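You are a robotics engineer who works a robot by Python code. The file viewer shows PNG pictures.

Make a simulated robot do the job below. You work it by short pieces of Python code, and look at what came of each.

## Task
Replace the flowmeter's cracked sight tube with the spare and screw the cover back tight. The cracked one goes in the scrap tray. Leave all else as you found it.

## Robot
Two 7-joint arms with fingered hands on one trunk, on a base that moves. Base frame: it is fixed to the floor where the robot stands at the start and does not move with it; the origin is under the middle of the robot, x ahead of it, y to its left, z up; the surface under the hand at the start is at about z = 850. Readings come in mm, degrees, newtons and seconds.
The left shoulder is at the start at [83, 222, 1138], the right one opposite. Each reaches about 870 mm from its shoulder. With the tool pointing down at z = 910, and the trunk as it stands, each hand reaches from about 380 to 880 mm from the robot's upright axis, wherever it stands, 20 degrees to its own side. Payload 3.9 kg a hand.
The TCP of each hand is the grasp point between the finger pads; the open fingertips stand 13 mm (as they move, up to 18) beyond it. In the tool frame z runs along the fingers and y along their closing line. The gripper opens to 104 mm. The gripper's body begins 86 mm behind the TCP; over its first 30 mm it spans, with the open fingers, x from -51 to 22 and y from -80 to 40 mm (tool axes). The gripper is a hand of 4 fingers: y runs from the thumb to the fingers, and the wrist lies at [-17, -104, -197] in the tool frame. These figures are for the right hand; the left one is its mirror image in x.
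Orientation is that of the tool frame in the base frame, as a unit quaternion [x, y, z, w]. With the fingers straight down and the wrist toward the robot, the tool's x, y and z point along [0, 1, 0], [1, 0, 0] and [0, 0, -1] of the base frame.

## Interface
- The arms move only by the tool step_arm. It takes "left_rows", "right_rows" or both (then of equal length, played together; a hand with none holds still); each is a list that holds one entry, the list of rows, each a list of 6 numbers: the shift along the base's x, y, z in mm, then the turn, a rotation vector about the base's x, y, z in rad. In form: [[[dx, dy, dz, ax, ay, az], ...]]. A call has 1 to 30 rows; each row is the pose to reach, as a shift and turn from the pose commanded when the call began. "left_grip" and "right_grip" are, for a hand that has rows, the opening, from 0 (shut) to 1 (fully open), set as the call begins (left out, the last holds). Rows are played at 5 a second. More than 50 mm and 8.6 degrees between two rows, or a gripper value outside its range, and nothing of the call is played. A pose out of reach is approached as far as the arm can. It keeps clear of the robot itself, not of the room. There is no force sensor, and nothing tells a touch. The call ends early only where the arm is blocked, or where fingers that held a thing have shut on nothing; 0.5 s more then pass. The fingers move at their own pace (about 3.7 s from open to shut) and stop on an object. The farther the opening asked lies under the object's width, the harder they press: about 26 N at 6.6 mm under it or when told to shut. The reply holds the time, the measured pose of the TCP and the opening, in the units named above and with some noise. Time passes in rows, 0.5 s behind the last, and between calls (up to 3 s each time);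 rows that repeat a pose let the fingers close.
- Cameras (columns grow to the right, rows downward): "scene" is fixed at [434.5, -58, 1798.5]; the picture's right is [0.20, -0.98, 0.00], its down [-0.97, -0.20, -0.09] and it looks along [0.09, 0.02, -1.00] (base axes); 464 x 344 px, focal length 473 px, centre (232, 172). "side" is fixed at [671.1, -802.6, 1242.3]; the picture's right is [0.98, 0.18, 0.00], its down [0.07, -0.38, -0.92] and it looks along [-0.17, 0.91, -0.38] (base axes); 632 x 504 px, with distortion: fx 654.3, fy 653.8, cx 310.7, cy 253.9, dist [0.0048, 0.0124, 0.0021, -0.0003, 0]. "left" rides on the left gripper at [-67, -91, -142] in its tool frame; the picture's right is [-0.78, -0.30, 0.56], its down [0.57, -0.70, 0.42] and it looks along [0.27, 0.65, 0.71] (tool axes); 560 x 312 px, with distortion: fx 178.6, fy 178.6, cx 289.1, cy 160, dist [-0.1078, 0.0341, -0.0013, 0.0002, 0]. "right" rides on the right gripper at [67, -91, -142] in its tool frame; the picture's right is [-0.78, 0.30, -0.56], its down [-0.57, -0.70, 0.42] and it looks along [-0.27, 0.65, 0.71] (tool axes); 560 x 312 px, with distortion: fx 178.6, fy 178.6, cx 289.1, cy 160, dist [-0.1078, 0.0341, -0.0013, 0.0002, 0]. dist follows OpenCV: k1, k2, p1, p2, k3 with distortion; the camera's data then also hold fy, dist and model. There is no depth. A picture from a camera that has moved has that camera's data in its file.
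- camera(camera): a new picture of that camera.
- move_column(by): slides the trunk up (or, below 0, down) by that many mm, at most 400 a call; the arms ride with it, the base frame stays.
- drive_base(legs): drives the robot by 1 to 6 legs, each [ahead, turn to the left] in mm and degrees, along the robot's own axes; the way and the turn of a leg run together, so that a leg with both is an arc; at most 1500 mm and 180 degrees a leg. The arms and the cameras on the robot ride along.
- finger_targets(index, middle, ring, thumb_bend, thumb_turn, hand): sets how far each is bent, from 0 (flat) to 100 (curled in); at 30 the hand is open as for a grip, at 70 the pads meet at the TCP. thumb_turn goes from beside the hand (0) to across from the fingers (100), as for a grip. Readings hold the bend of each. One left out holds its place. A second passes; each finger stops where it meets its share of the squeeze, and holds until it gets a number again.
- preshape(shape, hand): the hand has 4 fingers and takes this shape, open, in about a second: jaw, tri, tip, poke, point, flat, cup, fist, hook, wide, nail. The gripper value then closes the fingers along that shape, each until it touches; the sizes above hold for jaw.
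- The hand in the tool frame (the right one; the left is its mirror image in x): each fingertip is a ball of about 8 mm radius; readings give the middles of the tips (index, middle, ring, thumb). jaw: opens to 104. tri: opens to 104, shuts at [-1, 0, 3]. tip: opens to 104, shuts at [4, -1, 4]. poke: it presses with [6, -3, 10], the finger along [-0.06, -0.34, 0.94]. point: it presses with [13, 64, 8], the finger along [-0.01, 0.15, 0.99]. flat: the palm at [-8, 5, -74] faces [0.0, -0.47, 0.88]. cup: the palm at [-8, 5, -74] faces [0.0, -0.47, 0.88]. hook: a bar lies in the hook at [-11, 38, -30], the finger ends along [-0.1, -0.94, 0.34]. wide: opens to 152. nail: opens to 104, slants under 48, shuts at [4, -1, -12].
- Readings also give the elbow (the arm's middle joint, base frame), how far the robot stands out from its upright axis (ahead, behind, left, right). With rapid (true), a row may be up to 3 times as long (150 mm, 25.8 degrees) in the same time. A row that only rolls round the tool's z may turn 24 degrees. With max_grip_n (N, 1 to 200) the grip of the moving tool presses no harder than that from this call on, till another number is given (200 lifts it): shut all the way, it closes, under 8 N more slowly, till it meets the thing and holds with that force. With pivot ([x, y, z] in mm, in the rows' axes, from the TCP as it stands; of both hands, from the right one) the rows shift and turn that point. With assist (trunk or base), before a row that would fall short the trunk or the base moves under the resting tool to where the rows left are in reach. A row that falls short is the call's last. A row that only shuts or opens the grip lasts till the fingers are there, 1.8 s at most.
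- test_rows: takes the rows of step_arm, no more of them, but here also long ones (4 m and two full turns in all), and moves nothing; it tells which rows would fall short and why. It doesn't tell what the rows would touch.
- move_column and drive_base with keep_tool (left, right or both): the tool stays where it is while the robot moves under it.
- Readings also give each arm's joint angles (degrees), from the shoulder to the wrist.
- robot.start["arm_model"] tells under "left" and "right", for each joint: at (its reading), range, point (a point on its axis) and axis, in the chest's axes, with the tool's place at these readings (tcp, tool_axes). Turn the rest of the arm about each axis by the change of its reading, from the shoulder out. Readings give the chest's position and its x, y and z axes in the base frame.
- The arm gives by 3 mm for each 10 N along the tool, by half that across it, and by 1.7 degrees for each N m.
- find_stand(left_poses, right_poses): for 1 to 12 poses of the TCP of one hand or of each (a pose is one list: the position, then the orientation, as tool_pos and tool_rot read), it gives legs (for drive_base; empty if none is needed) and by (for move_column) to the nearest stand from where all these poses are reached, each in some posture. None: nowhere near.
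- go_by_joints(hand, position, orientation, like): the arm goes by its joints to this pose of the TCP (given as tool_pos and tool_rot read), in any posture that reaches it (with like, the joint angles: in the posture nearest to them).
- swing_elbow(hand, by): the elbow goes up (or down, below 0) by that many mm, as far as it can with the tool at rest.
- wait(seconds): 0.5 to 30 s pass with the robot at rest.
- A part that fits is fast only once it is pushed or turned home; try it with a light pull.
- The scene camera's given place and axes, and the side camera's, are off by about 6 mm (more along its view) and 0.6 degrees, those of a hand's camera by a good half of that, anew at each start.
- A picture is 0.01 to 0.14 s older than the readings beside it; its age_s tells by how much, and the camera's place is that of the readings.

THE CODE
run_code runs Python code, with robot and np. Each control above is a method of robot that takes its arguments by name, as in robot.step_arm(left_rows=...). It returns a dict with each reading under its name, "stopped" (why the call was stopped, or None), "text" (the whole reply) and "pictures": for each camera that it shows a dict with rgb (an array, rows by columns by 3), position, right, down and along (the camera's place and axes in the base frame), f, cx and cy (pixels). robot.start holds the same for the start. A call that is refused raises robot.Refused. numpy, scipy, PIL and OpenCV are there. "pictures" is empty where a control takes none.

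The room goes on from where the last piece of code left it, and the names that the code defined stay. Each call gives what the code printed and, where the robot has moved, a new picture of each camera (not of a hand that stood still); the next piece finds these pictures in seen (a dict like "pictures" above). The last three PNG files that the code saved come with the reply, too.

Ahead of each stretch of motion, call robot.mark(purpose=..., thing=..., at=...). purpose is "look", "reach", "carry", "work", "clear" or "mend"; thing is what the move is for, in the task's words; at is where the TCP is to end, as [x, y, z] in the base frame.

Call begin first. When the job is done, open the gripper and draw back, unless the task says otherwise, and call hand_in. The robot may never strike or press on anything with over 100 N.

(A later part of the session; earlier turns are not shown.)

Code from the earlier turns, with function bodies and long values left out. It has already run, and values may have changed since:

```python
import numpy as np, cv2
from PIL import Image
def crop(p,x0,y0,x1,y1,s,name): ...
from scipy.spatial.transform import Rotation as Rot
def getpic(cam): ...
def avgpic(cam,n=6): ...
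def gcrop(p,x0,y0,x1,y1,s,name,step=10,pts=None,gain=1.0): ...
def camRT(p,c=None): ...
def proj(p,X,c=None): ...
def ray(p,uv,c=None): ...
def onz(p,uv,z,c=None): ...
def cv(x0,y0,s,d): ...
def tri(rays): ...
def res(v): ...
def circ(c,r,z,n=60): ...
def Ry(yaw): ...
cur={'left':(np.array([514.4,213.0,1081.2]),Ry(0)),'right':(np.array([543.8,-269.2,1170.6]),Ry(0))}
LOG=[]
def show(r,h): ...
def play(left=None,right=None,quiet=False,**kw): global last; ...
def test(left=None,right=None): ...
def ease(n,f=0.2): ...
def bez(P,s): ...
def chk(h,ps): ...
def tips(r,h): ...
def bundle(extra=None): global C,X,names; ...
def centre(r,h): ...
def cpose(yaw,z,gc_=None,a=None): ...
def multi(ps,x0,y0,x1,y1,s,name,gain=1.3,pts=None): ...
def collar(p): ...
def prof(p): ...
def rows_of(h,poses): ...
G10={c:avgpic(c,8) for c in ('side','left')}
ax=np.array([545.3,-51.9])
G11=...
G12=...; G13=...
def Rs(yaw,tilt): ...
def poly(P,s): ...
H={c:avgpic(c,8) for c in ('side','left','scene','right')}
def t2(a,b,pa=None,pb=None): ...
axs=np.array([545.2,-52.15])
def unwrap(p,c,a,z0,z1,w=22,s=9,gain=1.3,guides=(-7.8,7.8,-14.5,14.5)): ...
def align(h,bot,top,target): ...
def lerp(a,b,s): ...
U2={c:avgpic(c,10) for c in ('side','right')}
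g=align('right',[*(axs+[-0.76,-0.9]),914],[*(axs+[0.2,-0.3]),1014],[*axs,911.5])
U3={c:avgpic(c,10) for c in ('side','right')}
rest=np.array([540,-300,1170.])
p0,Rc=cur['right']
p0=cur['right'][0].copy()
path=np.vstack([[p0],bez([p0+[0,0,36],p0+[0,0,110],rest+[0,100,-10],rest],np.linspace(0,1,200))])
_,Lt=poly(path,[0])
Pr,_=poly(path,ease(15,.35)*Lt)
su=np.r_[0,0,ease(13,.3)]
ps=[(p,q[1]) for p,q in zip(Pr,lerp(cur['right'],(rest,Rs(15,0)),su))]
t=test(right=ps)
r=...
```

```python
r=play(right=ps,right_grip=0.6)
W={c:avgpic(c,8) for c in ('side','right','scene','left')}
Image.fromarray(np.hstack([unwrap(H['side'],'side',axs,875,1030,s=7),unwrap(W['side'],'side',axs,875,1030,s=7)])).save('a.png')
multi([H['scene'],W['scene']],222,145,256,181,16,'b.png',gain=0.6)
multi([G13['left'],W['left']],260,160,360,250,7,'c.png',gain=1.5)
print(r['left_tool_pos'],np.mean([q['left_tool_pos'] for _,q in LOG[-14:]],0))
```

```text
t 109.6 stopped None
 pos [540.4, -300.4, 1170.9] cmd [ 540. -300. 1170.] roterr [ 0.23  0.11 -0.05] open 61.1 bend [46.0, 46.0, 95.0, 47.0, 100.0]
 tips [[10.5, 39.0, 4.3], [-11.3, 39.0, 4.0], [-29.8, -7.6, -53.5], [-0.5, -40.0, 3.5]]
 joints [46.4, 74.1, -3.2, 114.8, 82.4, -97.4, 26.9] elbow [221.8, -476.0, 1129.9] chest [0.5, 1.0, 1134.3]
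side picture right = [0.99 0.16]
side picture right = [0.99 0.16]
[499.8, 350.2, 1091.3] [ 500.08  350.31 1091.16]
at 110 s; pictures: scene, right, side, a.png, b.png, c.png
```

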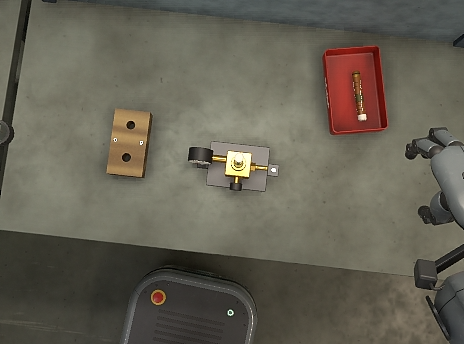

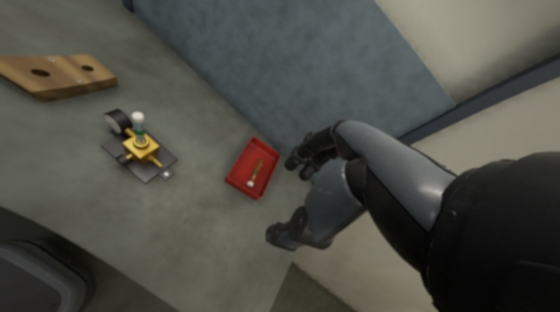

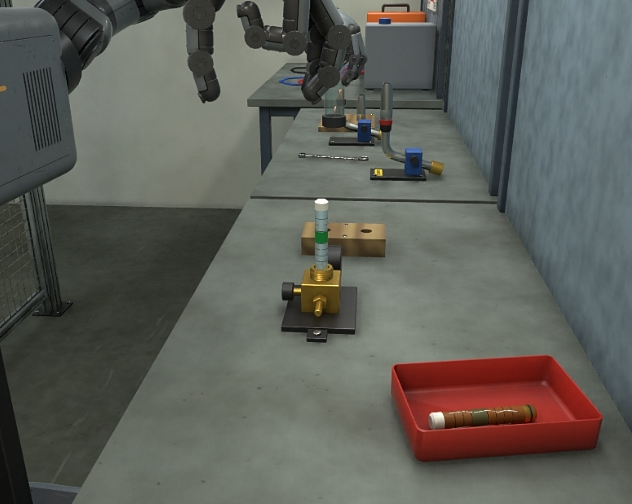

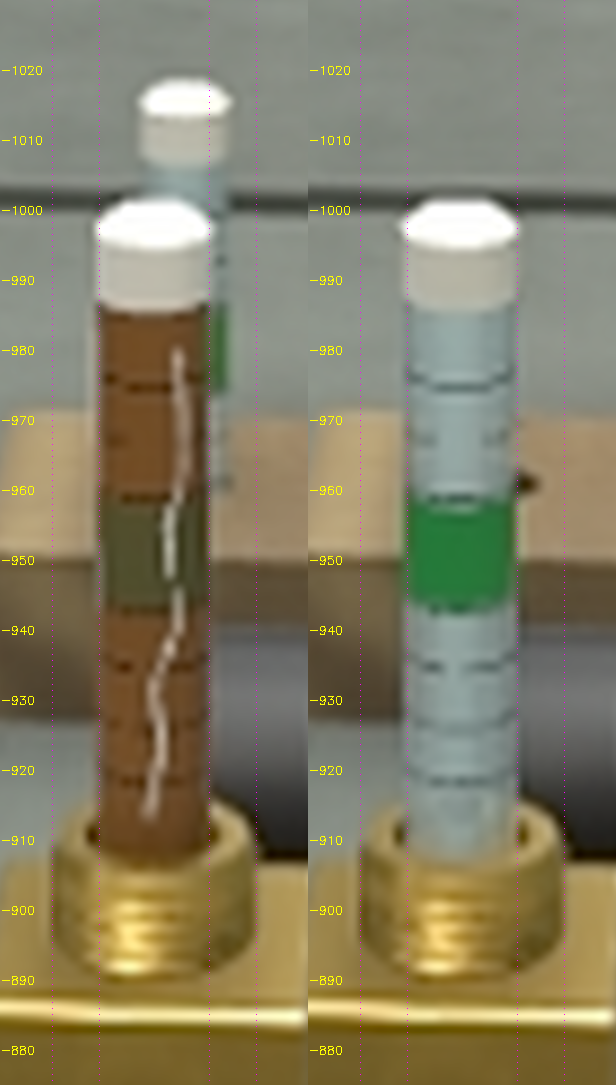

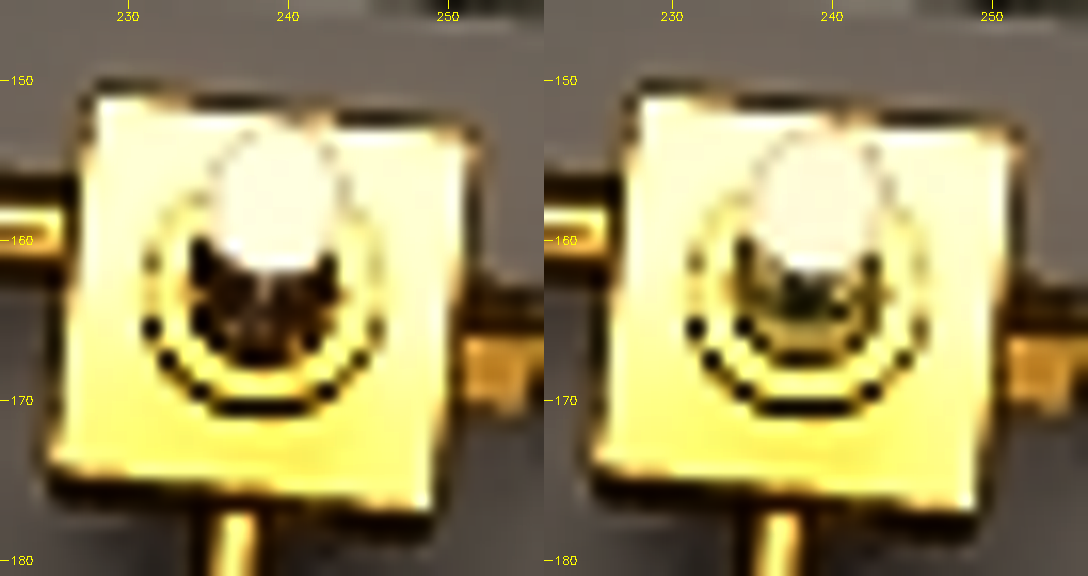

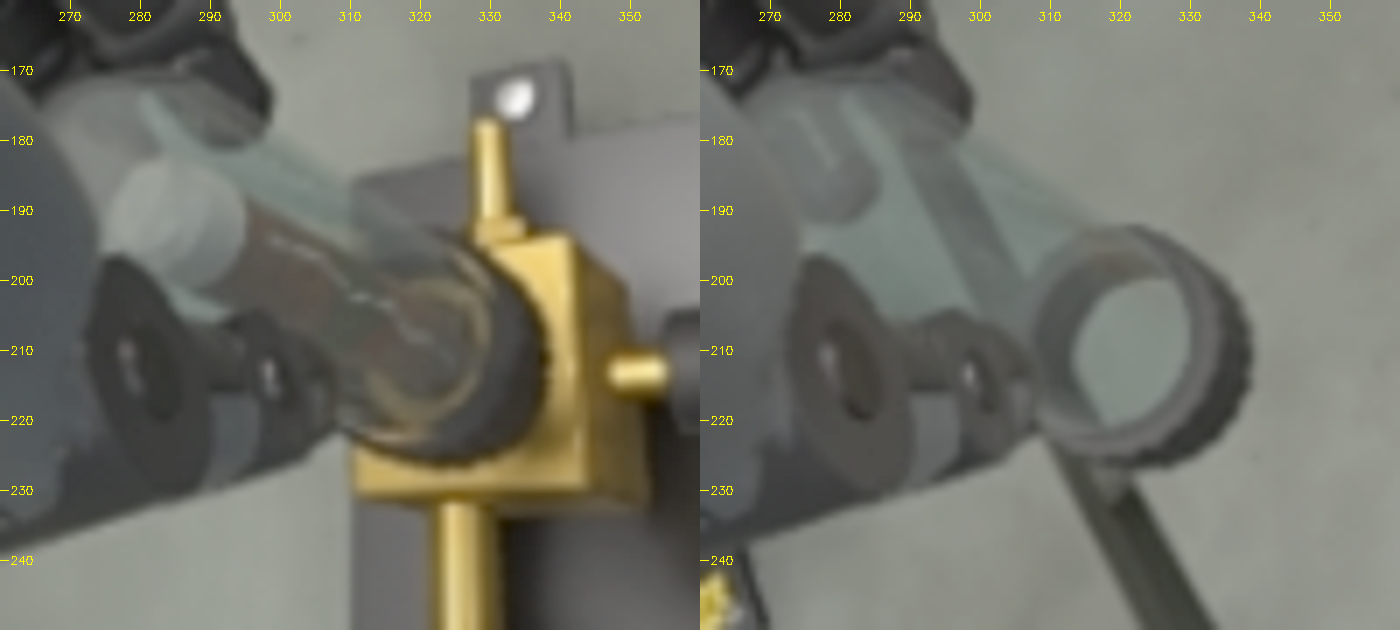

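```python
robot.mark(purpose='carry',thing='cover',at=[544.7,-51.7,985])
pe=np.array([544.7,-51.7,1091.]); p0=cur['left'][0].copy()
Pr=bez([p0,[535,50,1115],pe+[0,0,30],pe],ease(19,.35))
ps=[(p,Ry(108*u)) for p,u in zip(Pr,np.r_[ease(18,.25),1])]
chk('left',ps); print(Pr[-6:]); t=test(left=ps+[(pe-[0,0,k],Ry(108)) for k in (35,70,106)])
if 'every row' in t['text']:
    r=play(left=ps,max_grip_n=200); f,w=centre(r,'left')
    Y={c:avgpic(c,8) for c in ('side','right','left')}
    gd=(-21,-17.3,17.3,21)
    Image.fromarray(np.hstack([unwrap(Y[c],c,axs,880,1110,w=32,s=5,guides=gd) for c in ('side','left','right')])).save('a.png')
    multi([W['left'],Y['left']],270,160,370,260,7,'b.png',gain=1.5)
```

```text
19 rows; max step 33.37765998825438 7.967213114754122
[[ 539.09    2.87 1110.79]
 [ 541.44  -19.52 1109.02]
 [ 543.2   -36.63 1105.53]
 [ 544.3   -47.65 1099.83]
 [ 544.68  -51.45 1093.49]
 [ 544.7   -51.7  1091.  ]]
left hand would fall short: row 16, 17, 18, 19 (row 16: the arm would meet the robot's body; short by 8.0 mm and 2.0 degrees; another posture of the arm reaches the last pose; with assist the robot looks for a place from which the rows are in reach)
left fingertips at the last pose, as now bent (base frame): [[547.0, -30.0, 981.0], [528.0, -37.0, 981.0], [517.0, -65.0, 1049.0], [552.0, -73.0, 982.0]]
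at 110 s; pictures: scene, side
```

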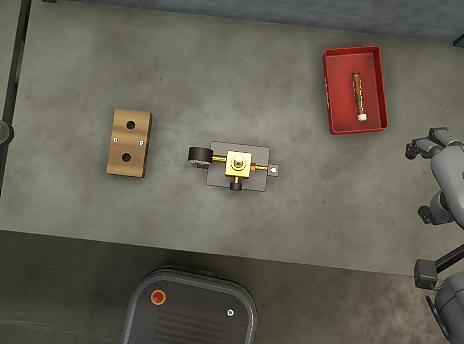

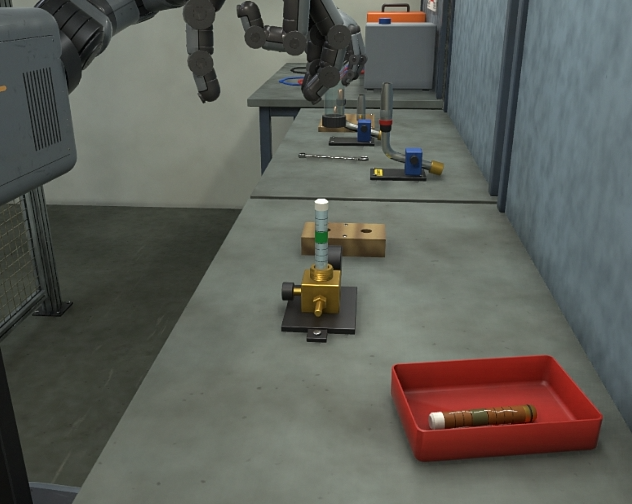

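```python
ps=[(p,Ry(70*u)) for p,u in zip(Pr,ease(19,.25))]
chk('left',ps); t=test(left=ps+[(pe-[0,0,96*u],Ry(70+38*u)) for u in ease(9,.3)])
if 'every row' in t['text']:
    r=play(left=ps,max_grip_n=200); f,w=centre(r,'left')
    Y={c:avgpic(c,8) for c in ('side','right','left')}
    gd=(-21,-17.3,17.3,21)
    Image.fromarray(np.hstack([unwrap(Y[c],c,axs,880,1110,w=32,s=5,guides=gd) for c in ('side','left','right')])).save('a.png')
    multi([W['left'],Y['left']],270,160,370,260,7,'b.png',gain=1.5)
```

```text
19 rows; max step 33.37765998825438 4.907749077490794
every row is in reach
left fingertips at the last pose, as now bent (base frame): [[547.0, -30.0, 991.0], [528.0, -37.0, 991.0], [517.0, -65.0, 1059.0], [552.0, -73.0, 992.0]]
t 113.9 stopped None
 pos [545.5, -50.6, 1090.3] cmd [ 544.7  -51.7 1091. ] roterr [ 0.02  0.11 -0.04] open 24.0 bend [61.0, 61.0, 100.0, 60.0, 100.0]
 tips [[-9.3, 19.8, 3.7], [10.8, 18.5, 3.8], [30.4, -4.8, -63.8], [0.4, -22.7, 3.1]]
 joints [132.9, 21.0, -104.8, 80.9, 116.3, -100.8, 140.9] elbow [305.7, 147.1, 1347.1] chest [0.5, 0.1, 1133.2]
 grip centre tool [-0.52 -0.55 22.17] base [ 545.8   -51.3  1086.77]
side picture right = [0.99 0.16]
left picture right = [0.96 0.28]
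right picture right = [ 0.88 -0.48]
at 114 s; pictures: scene, left, side, a.png, b.png
```

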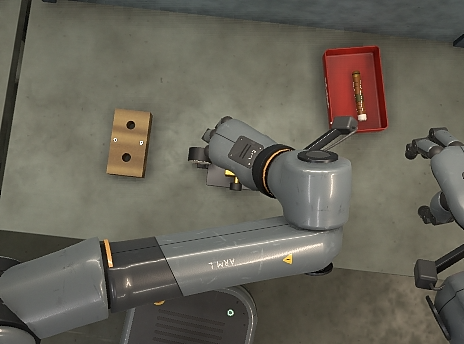

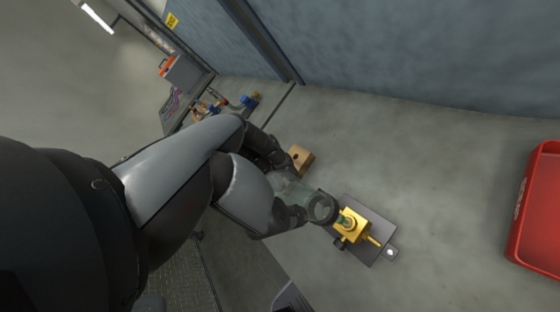

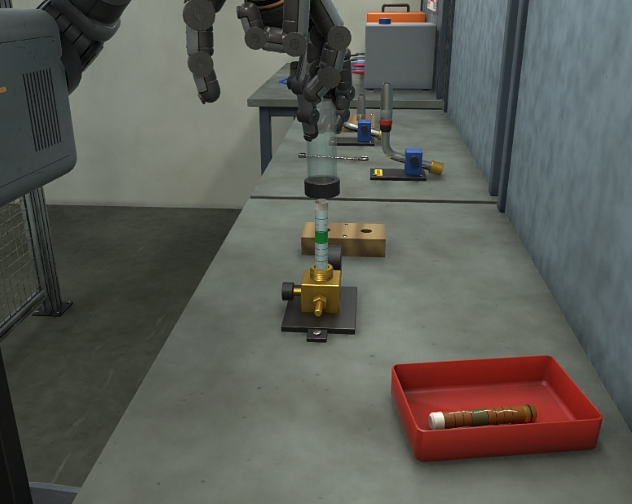

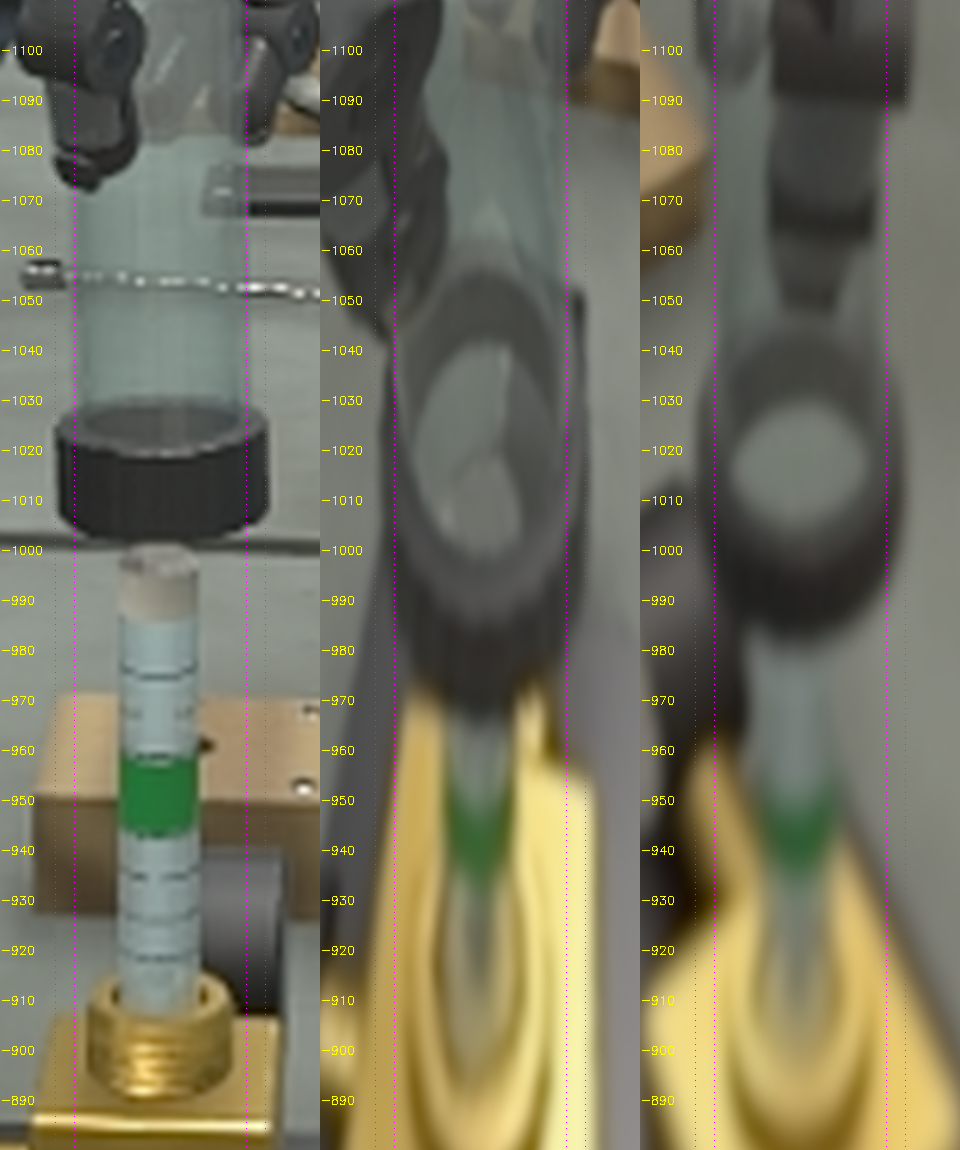

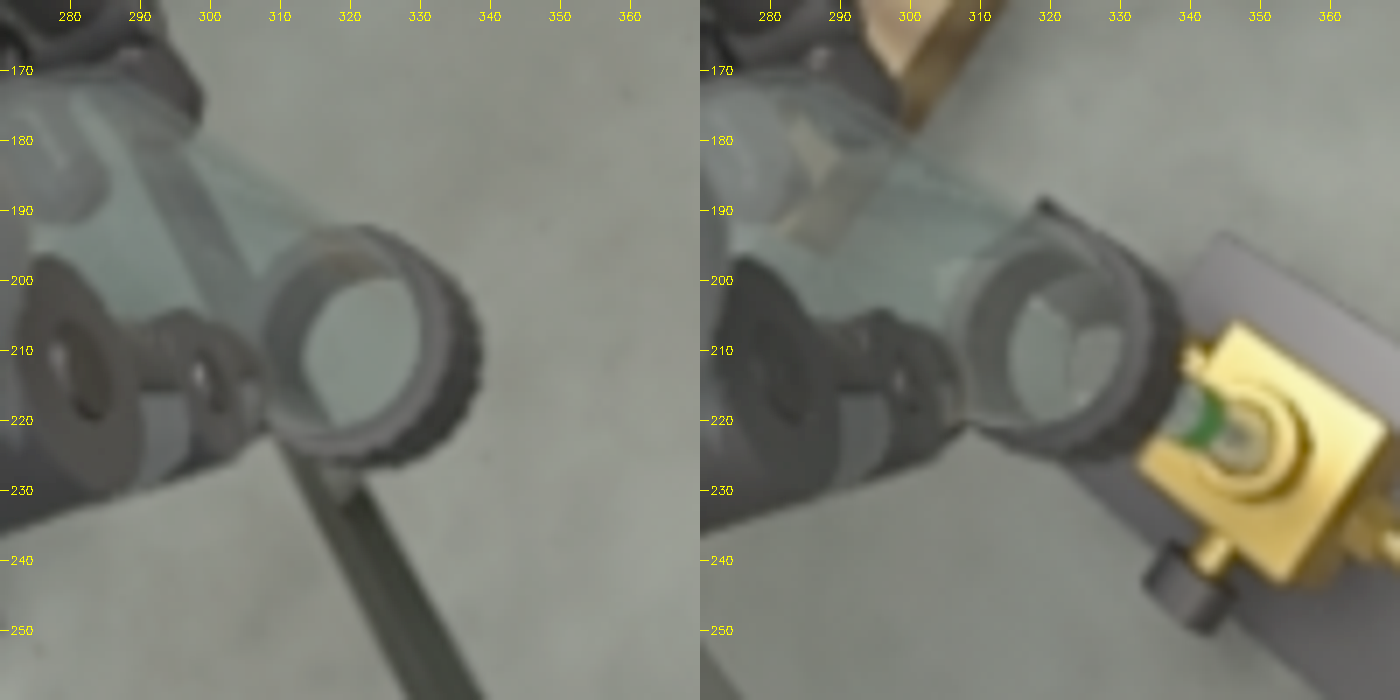

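```python
p0=cur['left'][0].copy(); pe=np.array([544.4,-51.9,996.])
ps=[(p0+(pe-p0)*u,Ry(70+38*u)) for u in ease(11,.3)]
r=play(left=ps); f,w=centre(r,'left')
Y2={c:avgpic(c,10) for c in ('side','right','left')}
gd=(-21,-14.5,14.5,21)
Image.fromarray(np.hstack([unwrap(Y2[c],c,axs,860,1030,w=32,s=7,guides=gd) for c in ('side','left','right')])).save('a.png')
multi([G11['left'],Y2['left']],260,160,360,250,7,'b.png',gain=1.5)
```

```text
t 116.6 stopped None
 pos [543.3, -52.0, 993.3] cmd [544.4 -51.9 996. ] roterr [ 0.21  0.15 -0.17] open 24.3 bend [61.0, 61.0, 100.0, 60.0, 100.0]
 tips [[-8.8, 20.8, 2.6], [10.8, 18.5, 3.8], [30.4, -4.8, -63.8], [-0.6, -22.3, 2.9]]
 joints [123.1, 6.0, -111.9, 59.2, 133.3, -106.8, 168.3] elbow [326.7, 91.5, 1278.7] chest [0.3, -0.6, 1134.3]
 grip centre tool [-1.32 -0.11 22.2 ] base [544.58 -51.69 990.2 ]
side picture right = [0.99 0.16]
left picture right = [0.6 0.8]
right picture right = [ 0.88 -0.48]
at 117 s; pictures: scene, left, side, a.png, b.png
```

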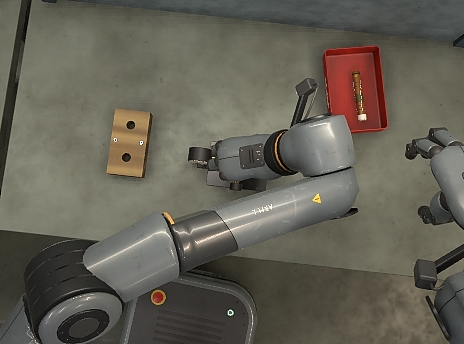

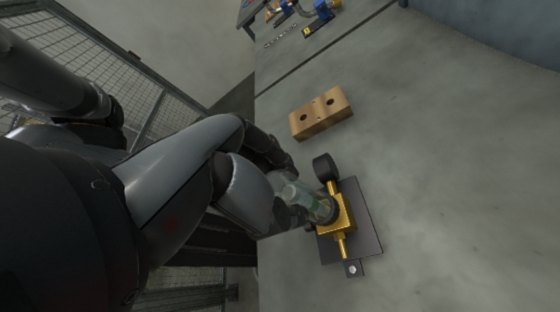

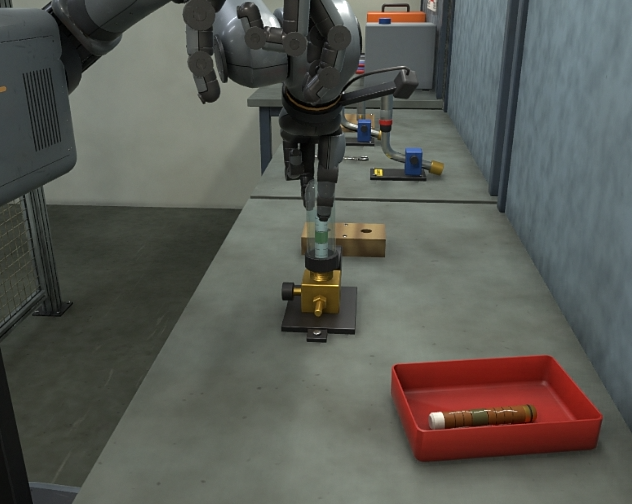

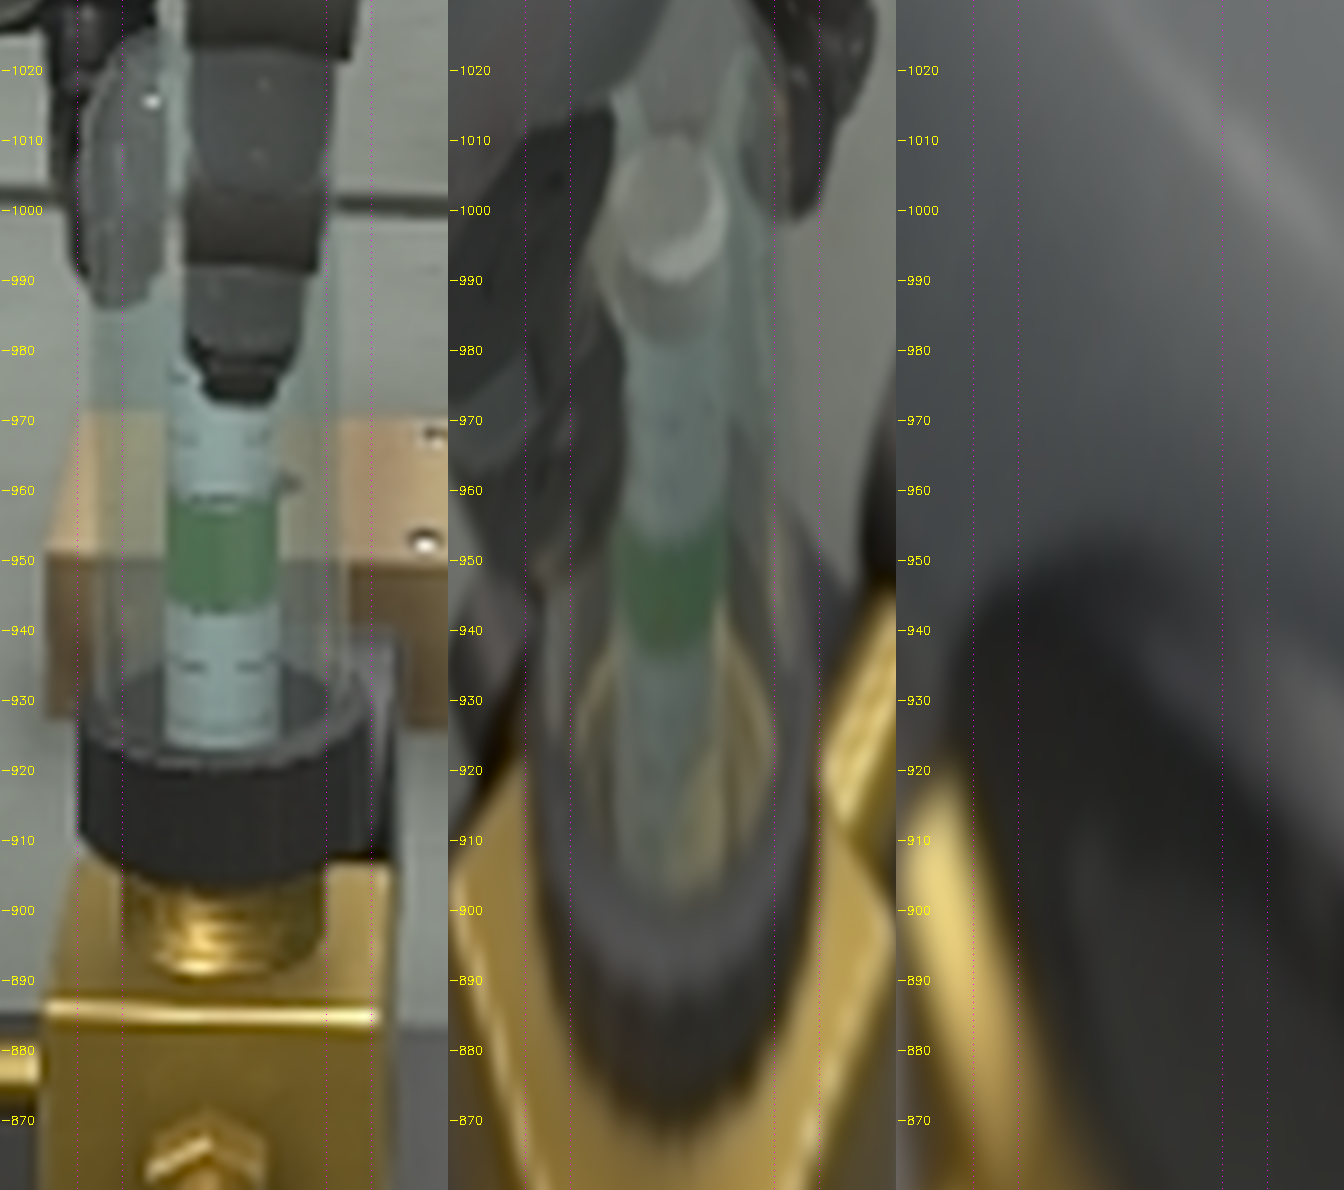

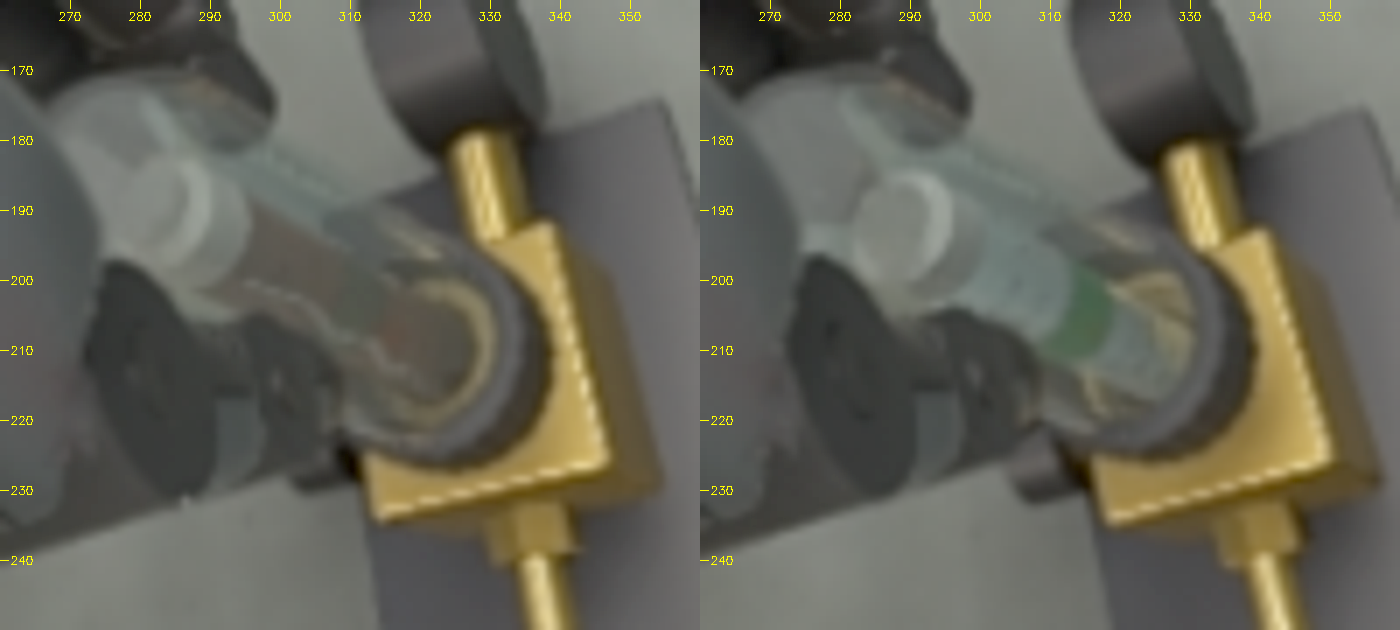

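```python
g=align('left',[*(axs+[0.0,0.3]),911.5],[*(axs+[-1.0,0.2]),985],[*axs,909.5]); print(g[0])
ps=[g]+[(g[0]-[0,0,d],g[1]) for d in (2.5,5,7,8)]
r=play(left=ps); f,w=centre(r,'left')
Y3={c:avgpic(c,10) for c in ('side','left')}
print(prof(G13['side']).round().astype(int)); print(prof(Y3['side']).round().astype(int))
multi([G13['side'],Y3['side']],295,215,350,295,11,'a.png',gain=1.8)
multi([G11['left'],Y3['left']],260,160,360,250,7,'b.png',gain=1.5)
```

```text
[545.55 -52.09 994.  ]
t 117.8 stopped None
 pos [545.2, -52.3, 985.9] cmd [545.55 -52.09 986.  ] roterr [-0.07  0.13 -0.17] open 24.0 bend [61.0, 61.0, 100.0, 60.0, 100.0]
 tips [[-8.8, 20.8, 2.6], [10.8, 18.5, 3.8], [30.4, -4.8, -63.8], [-0.6, -22.3, 2.9]]
 joints [121.8, 5.3, -111.9, 58.0, 132.9, -106.9, 167.8] elbow [327.1, 92.6, 1272.1] chest [0.2, -0.5, 1134.3]
 grip centre tool [-1.32 -0.11 22.2 ] base [546.44 -52.01 982.78]
[ 61  50  66  30  28  29  29  29  29  29  29  30  30  30  31  27  24  49  68  63 104 233]
[ 79  55  39  23  25  25  25  25  25  25  25  25  25  26  28  33  32  48  65  61  98 221]
at 118 s; pictures: scene, left, side, a.png, b.png
```

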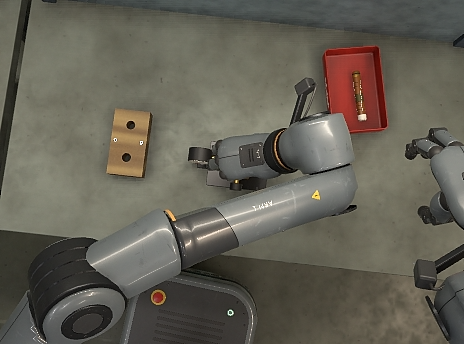

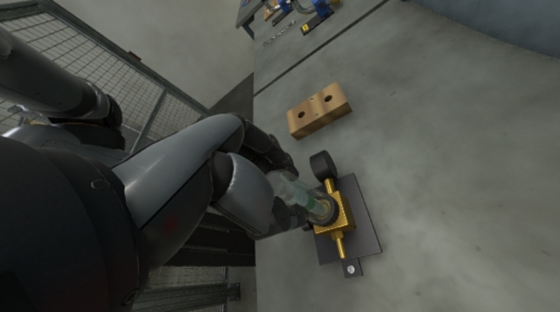

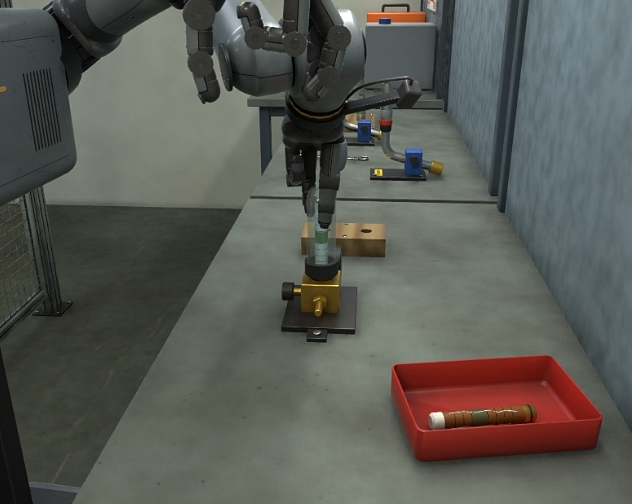

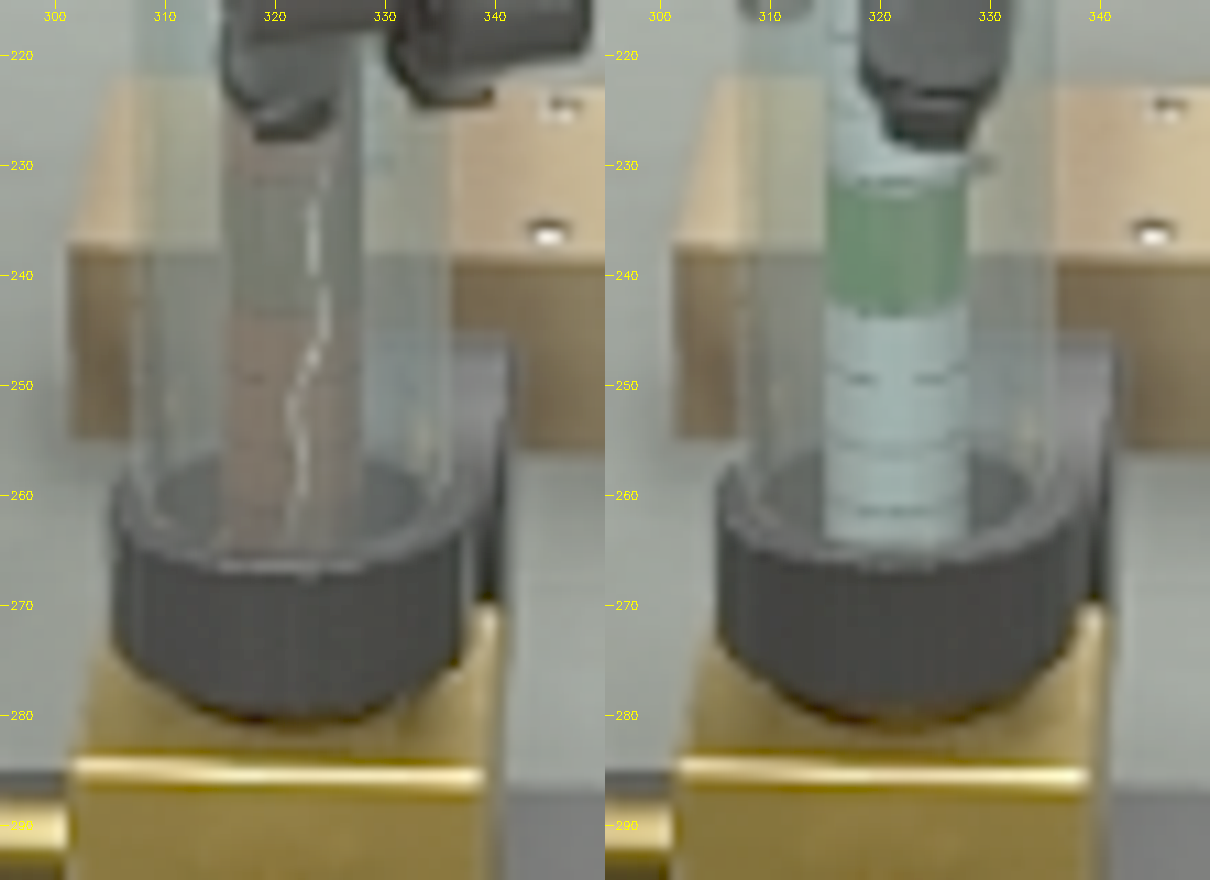

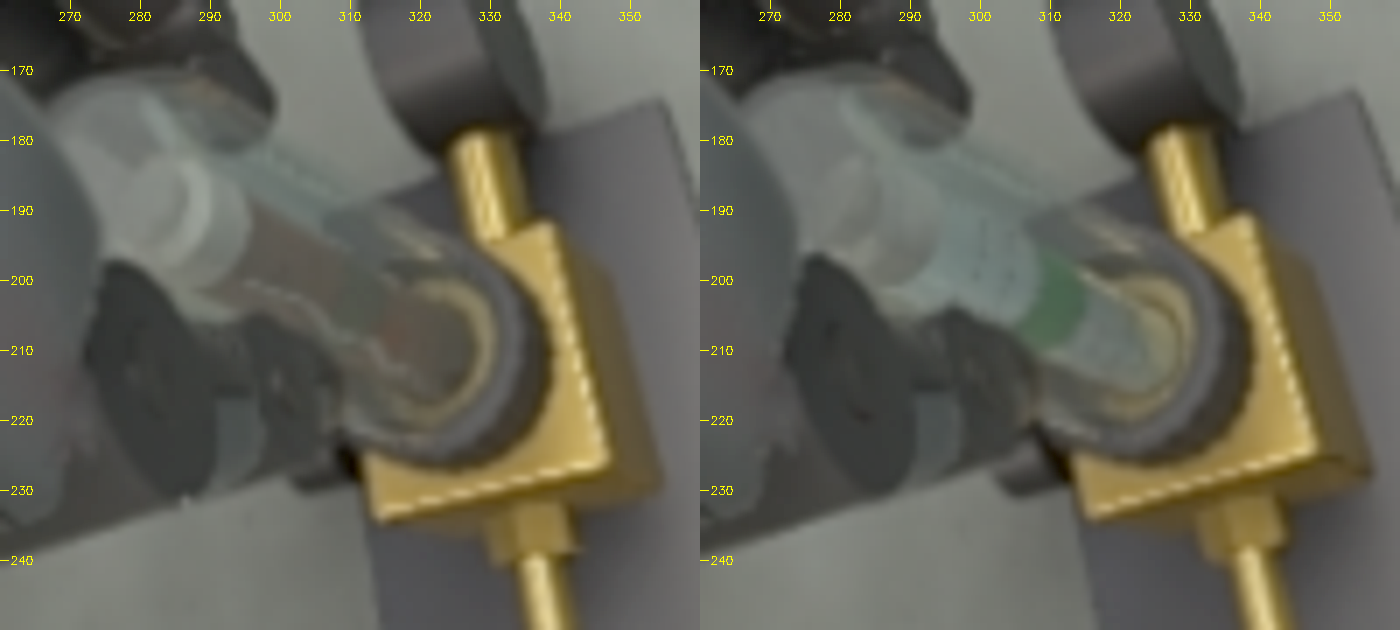

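```python
def about(pose,deg,dz,a=None):
    a=np.r_[ax if a is None else a,0]; Rz=Rot.from_euler('z',deg,degrees=True)
    return (a+Rz.apply(pose[0]-a)+[0,0,dz],Rz*pose[1])
ax=np.array([545.4,-51.9])
robot.mark(purpose='work',thing='cover',at=[545.4,-51.9,983])
g0=cur['left']
ps=[about(g0,-118*u,-0.65*u-1.3*min(1,5*u)) for u in ease(18,.18)]; chk('left',ps)
r=play(left=ps); f,w=centre(r,'left')
Z1={c:avgpic(c,8) for c in ('side','left')}
print(prof(Z1['side']).round().astype(int))
multi([Y3['side'],Z1['side']],295,240,350,295,12,'a.png',gain=1.8)
multi([Y3['left'],Z1['left']],260,160,360,250,7,'b.png',gain=1.5)
```

```text
18 rows; max step 0.4849678056053857 7.984962406015042
t 121.7 stopped None
 pos [545.2, -52.1, 985.7] cmd [545.17 -51.95 984.05] roterr [ 0.13 -0.18 -0.23] open 24.5 bend [61.0, 61.0, 100.0, 60.0, 100.0]
 tips [[-8.8, 20.8, 2.6], [10.8, 20.0, 4.5], [30.4, -4.8, -63.8], [0.4, -22.2, 2.8]]
 joints [131.6, 40.8, -120.7, 117.9, 73.8, -44.0, 100.9] elbow [302.4, 251.4, 1358.9] chest [0.2, -0.3, 1134.1]
 grip centre tool [ 0.18  0.24 22.44] base [545.49 -51.92 982.4 ]
[ 95  54  67  24  25  27  27  27  27  28  27  27  27  28  29  28  25  49  70  65 103 228]
at 122 s; pictures: scene, left, side, a.png, b.png
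```

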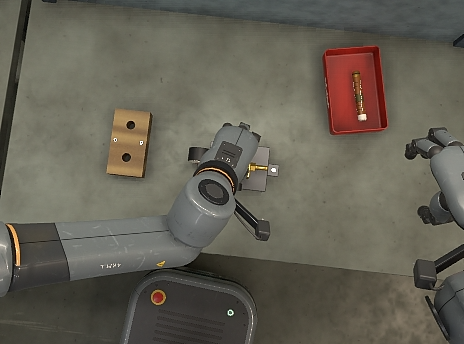

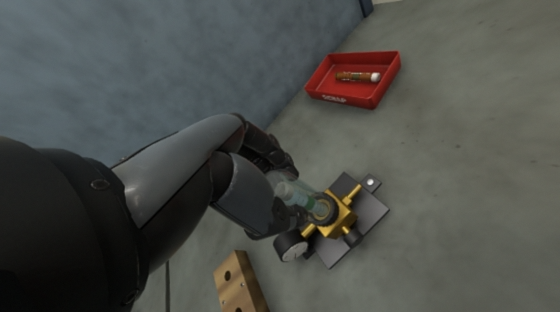

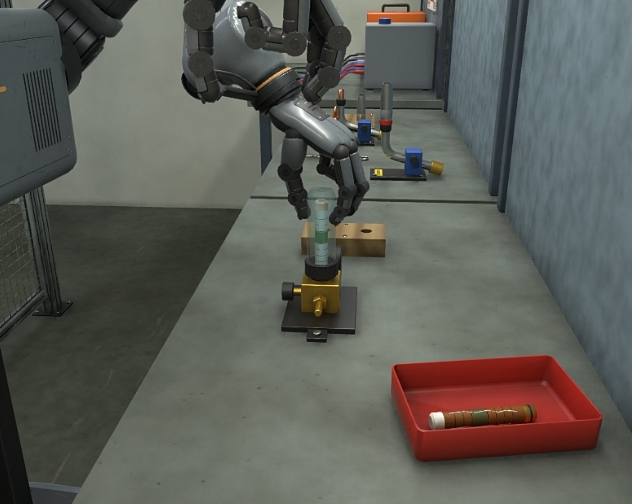

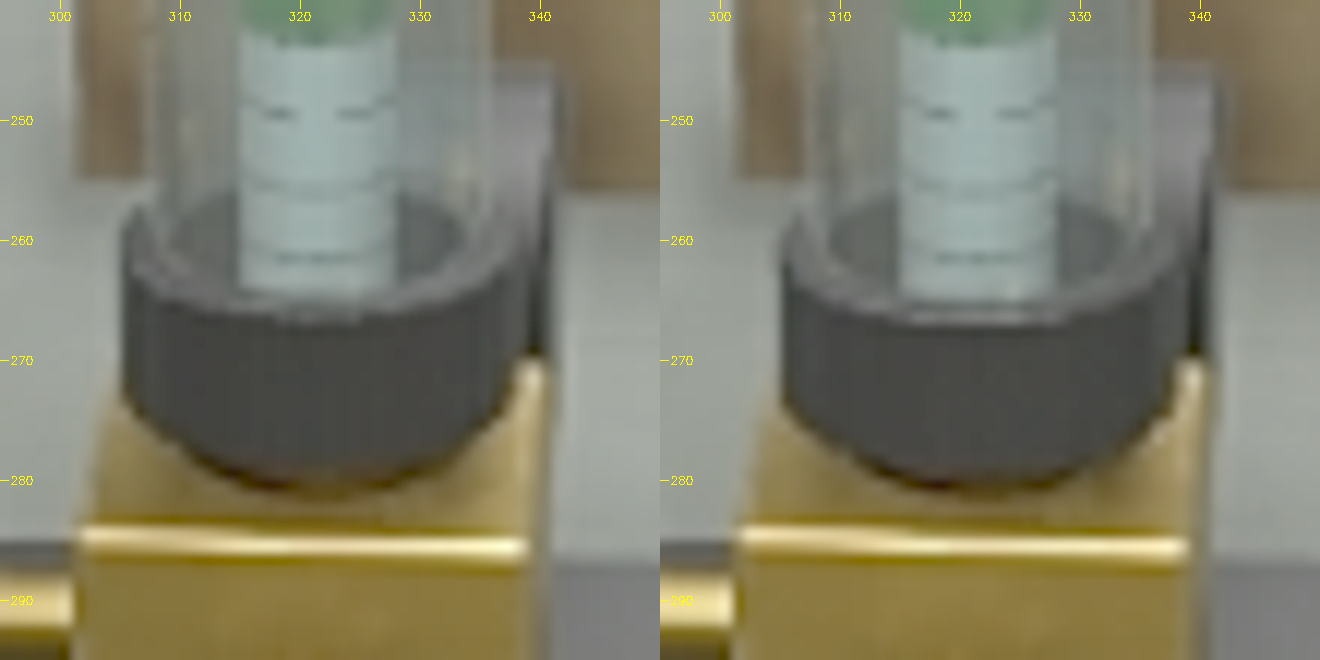

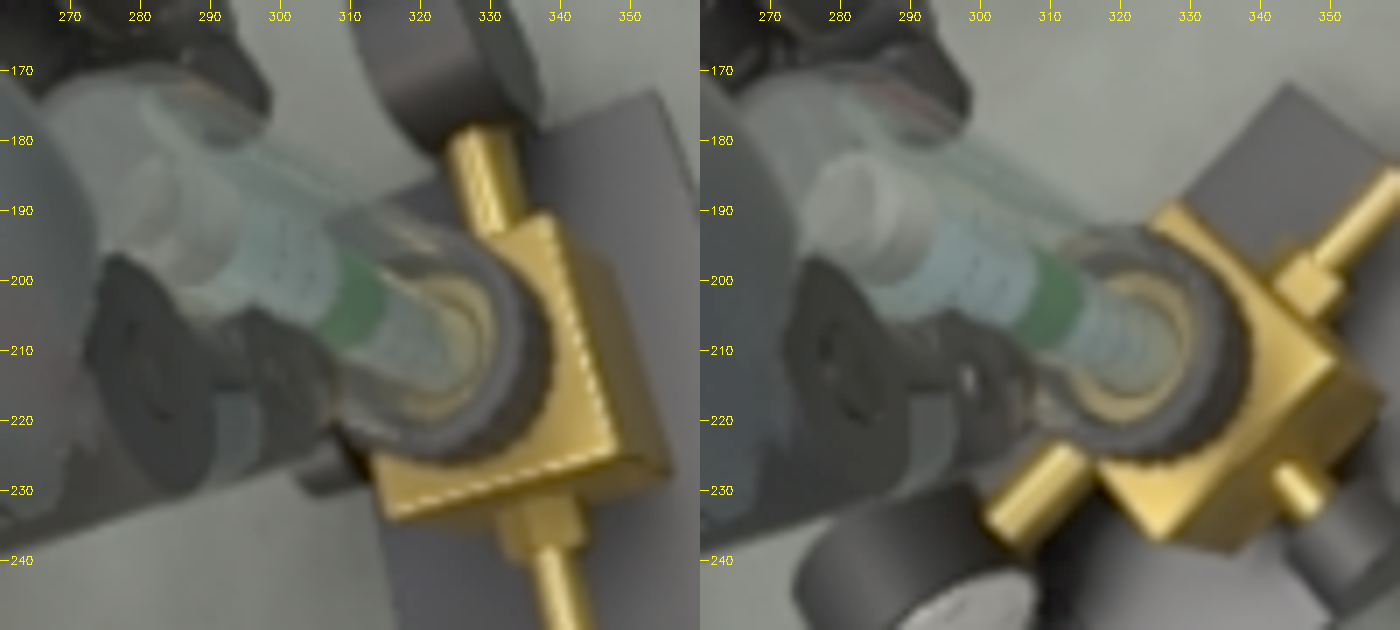

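```python
g0=cur['left']
ps=[about(g0,-162*u,-0.8*u) for u in ease(22,.13)]; chk('left',ps); t=test(left=ps)
if 'every row' in t['text']:
    r=play(left=ps); f,w=centre(r,'left')
    Z2={c:avgpic(c,8) for c in ('side','left')}
    for g in (G12,G10,Z2): print(prof(g['side']).round().astype(int))
    multi([G12['side'],Z2['side']],295,240,350,295,12,'a.png',gain=1.8)
    multi([G12['left'],Z2['left']],260,160,360,250,7,'b.png',gain=1.5)
```

```text
22 rows; max step 0.05457255790680177 8.46092037983931
every row is in reach
left fingertips at the last pose, as now bent (base frame): [[523.0, -46.0, 980.0], [527.0, -65.0, 979.0], [554.0, -80.0, 1048.0], [567.0, -49.0, 980.0]]
t 126.5 stopped None
 pos [544.9, -52.8, 984.5] cmd [545.61 -51.78 983.25] roterr [-0.1  -0.2   0.03] open 24.8 bend [61.0, 61.0, 100.0, 60.0, 100.0]
 tips [[-8.8, 20.8, 2.6], [10.7, 18.9, 3.7], [30.4, -4.8, -63.8], [0.0, -23.2, 2.6]]
 joints [96.9, 15.6, -71.6, 47.9, 128.3, -110.9, -112.6] elbow [375.7, 164.9, 1186.9] chest [0.3, 0.5, 1131.7]
 grip centre tool [-1.04 -0.53 22.7 ] base [545.28 -51.75 981.52]
[ 63  61  56  68  26  28  28  28  28  28  28  29  28  28  29  31  21  47  67  61 104 234]
[ 64  62  50  85  30  30  31  30  30  31  31  31  30  30  30  37 107  82  66  62 107 236]
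[109  80  48  74  25  27  28  28  28  28  28  27  27  28  28  30  26  48  62  58  99 226]
at 126 s; pictures: scene, left, side, a.png, b.png
```

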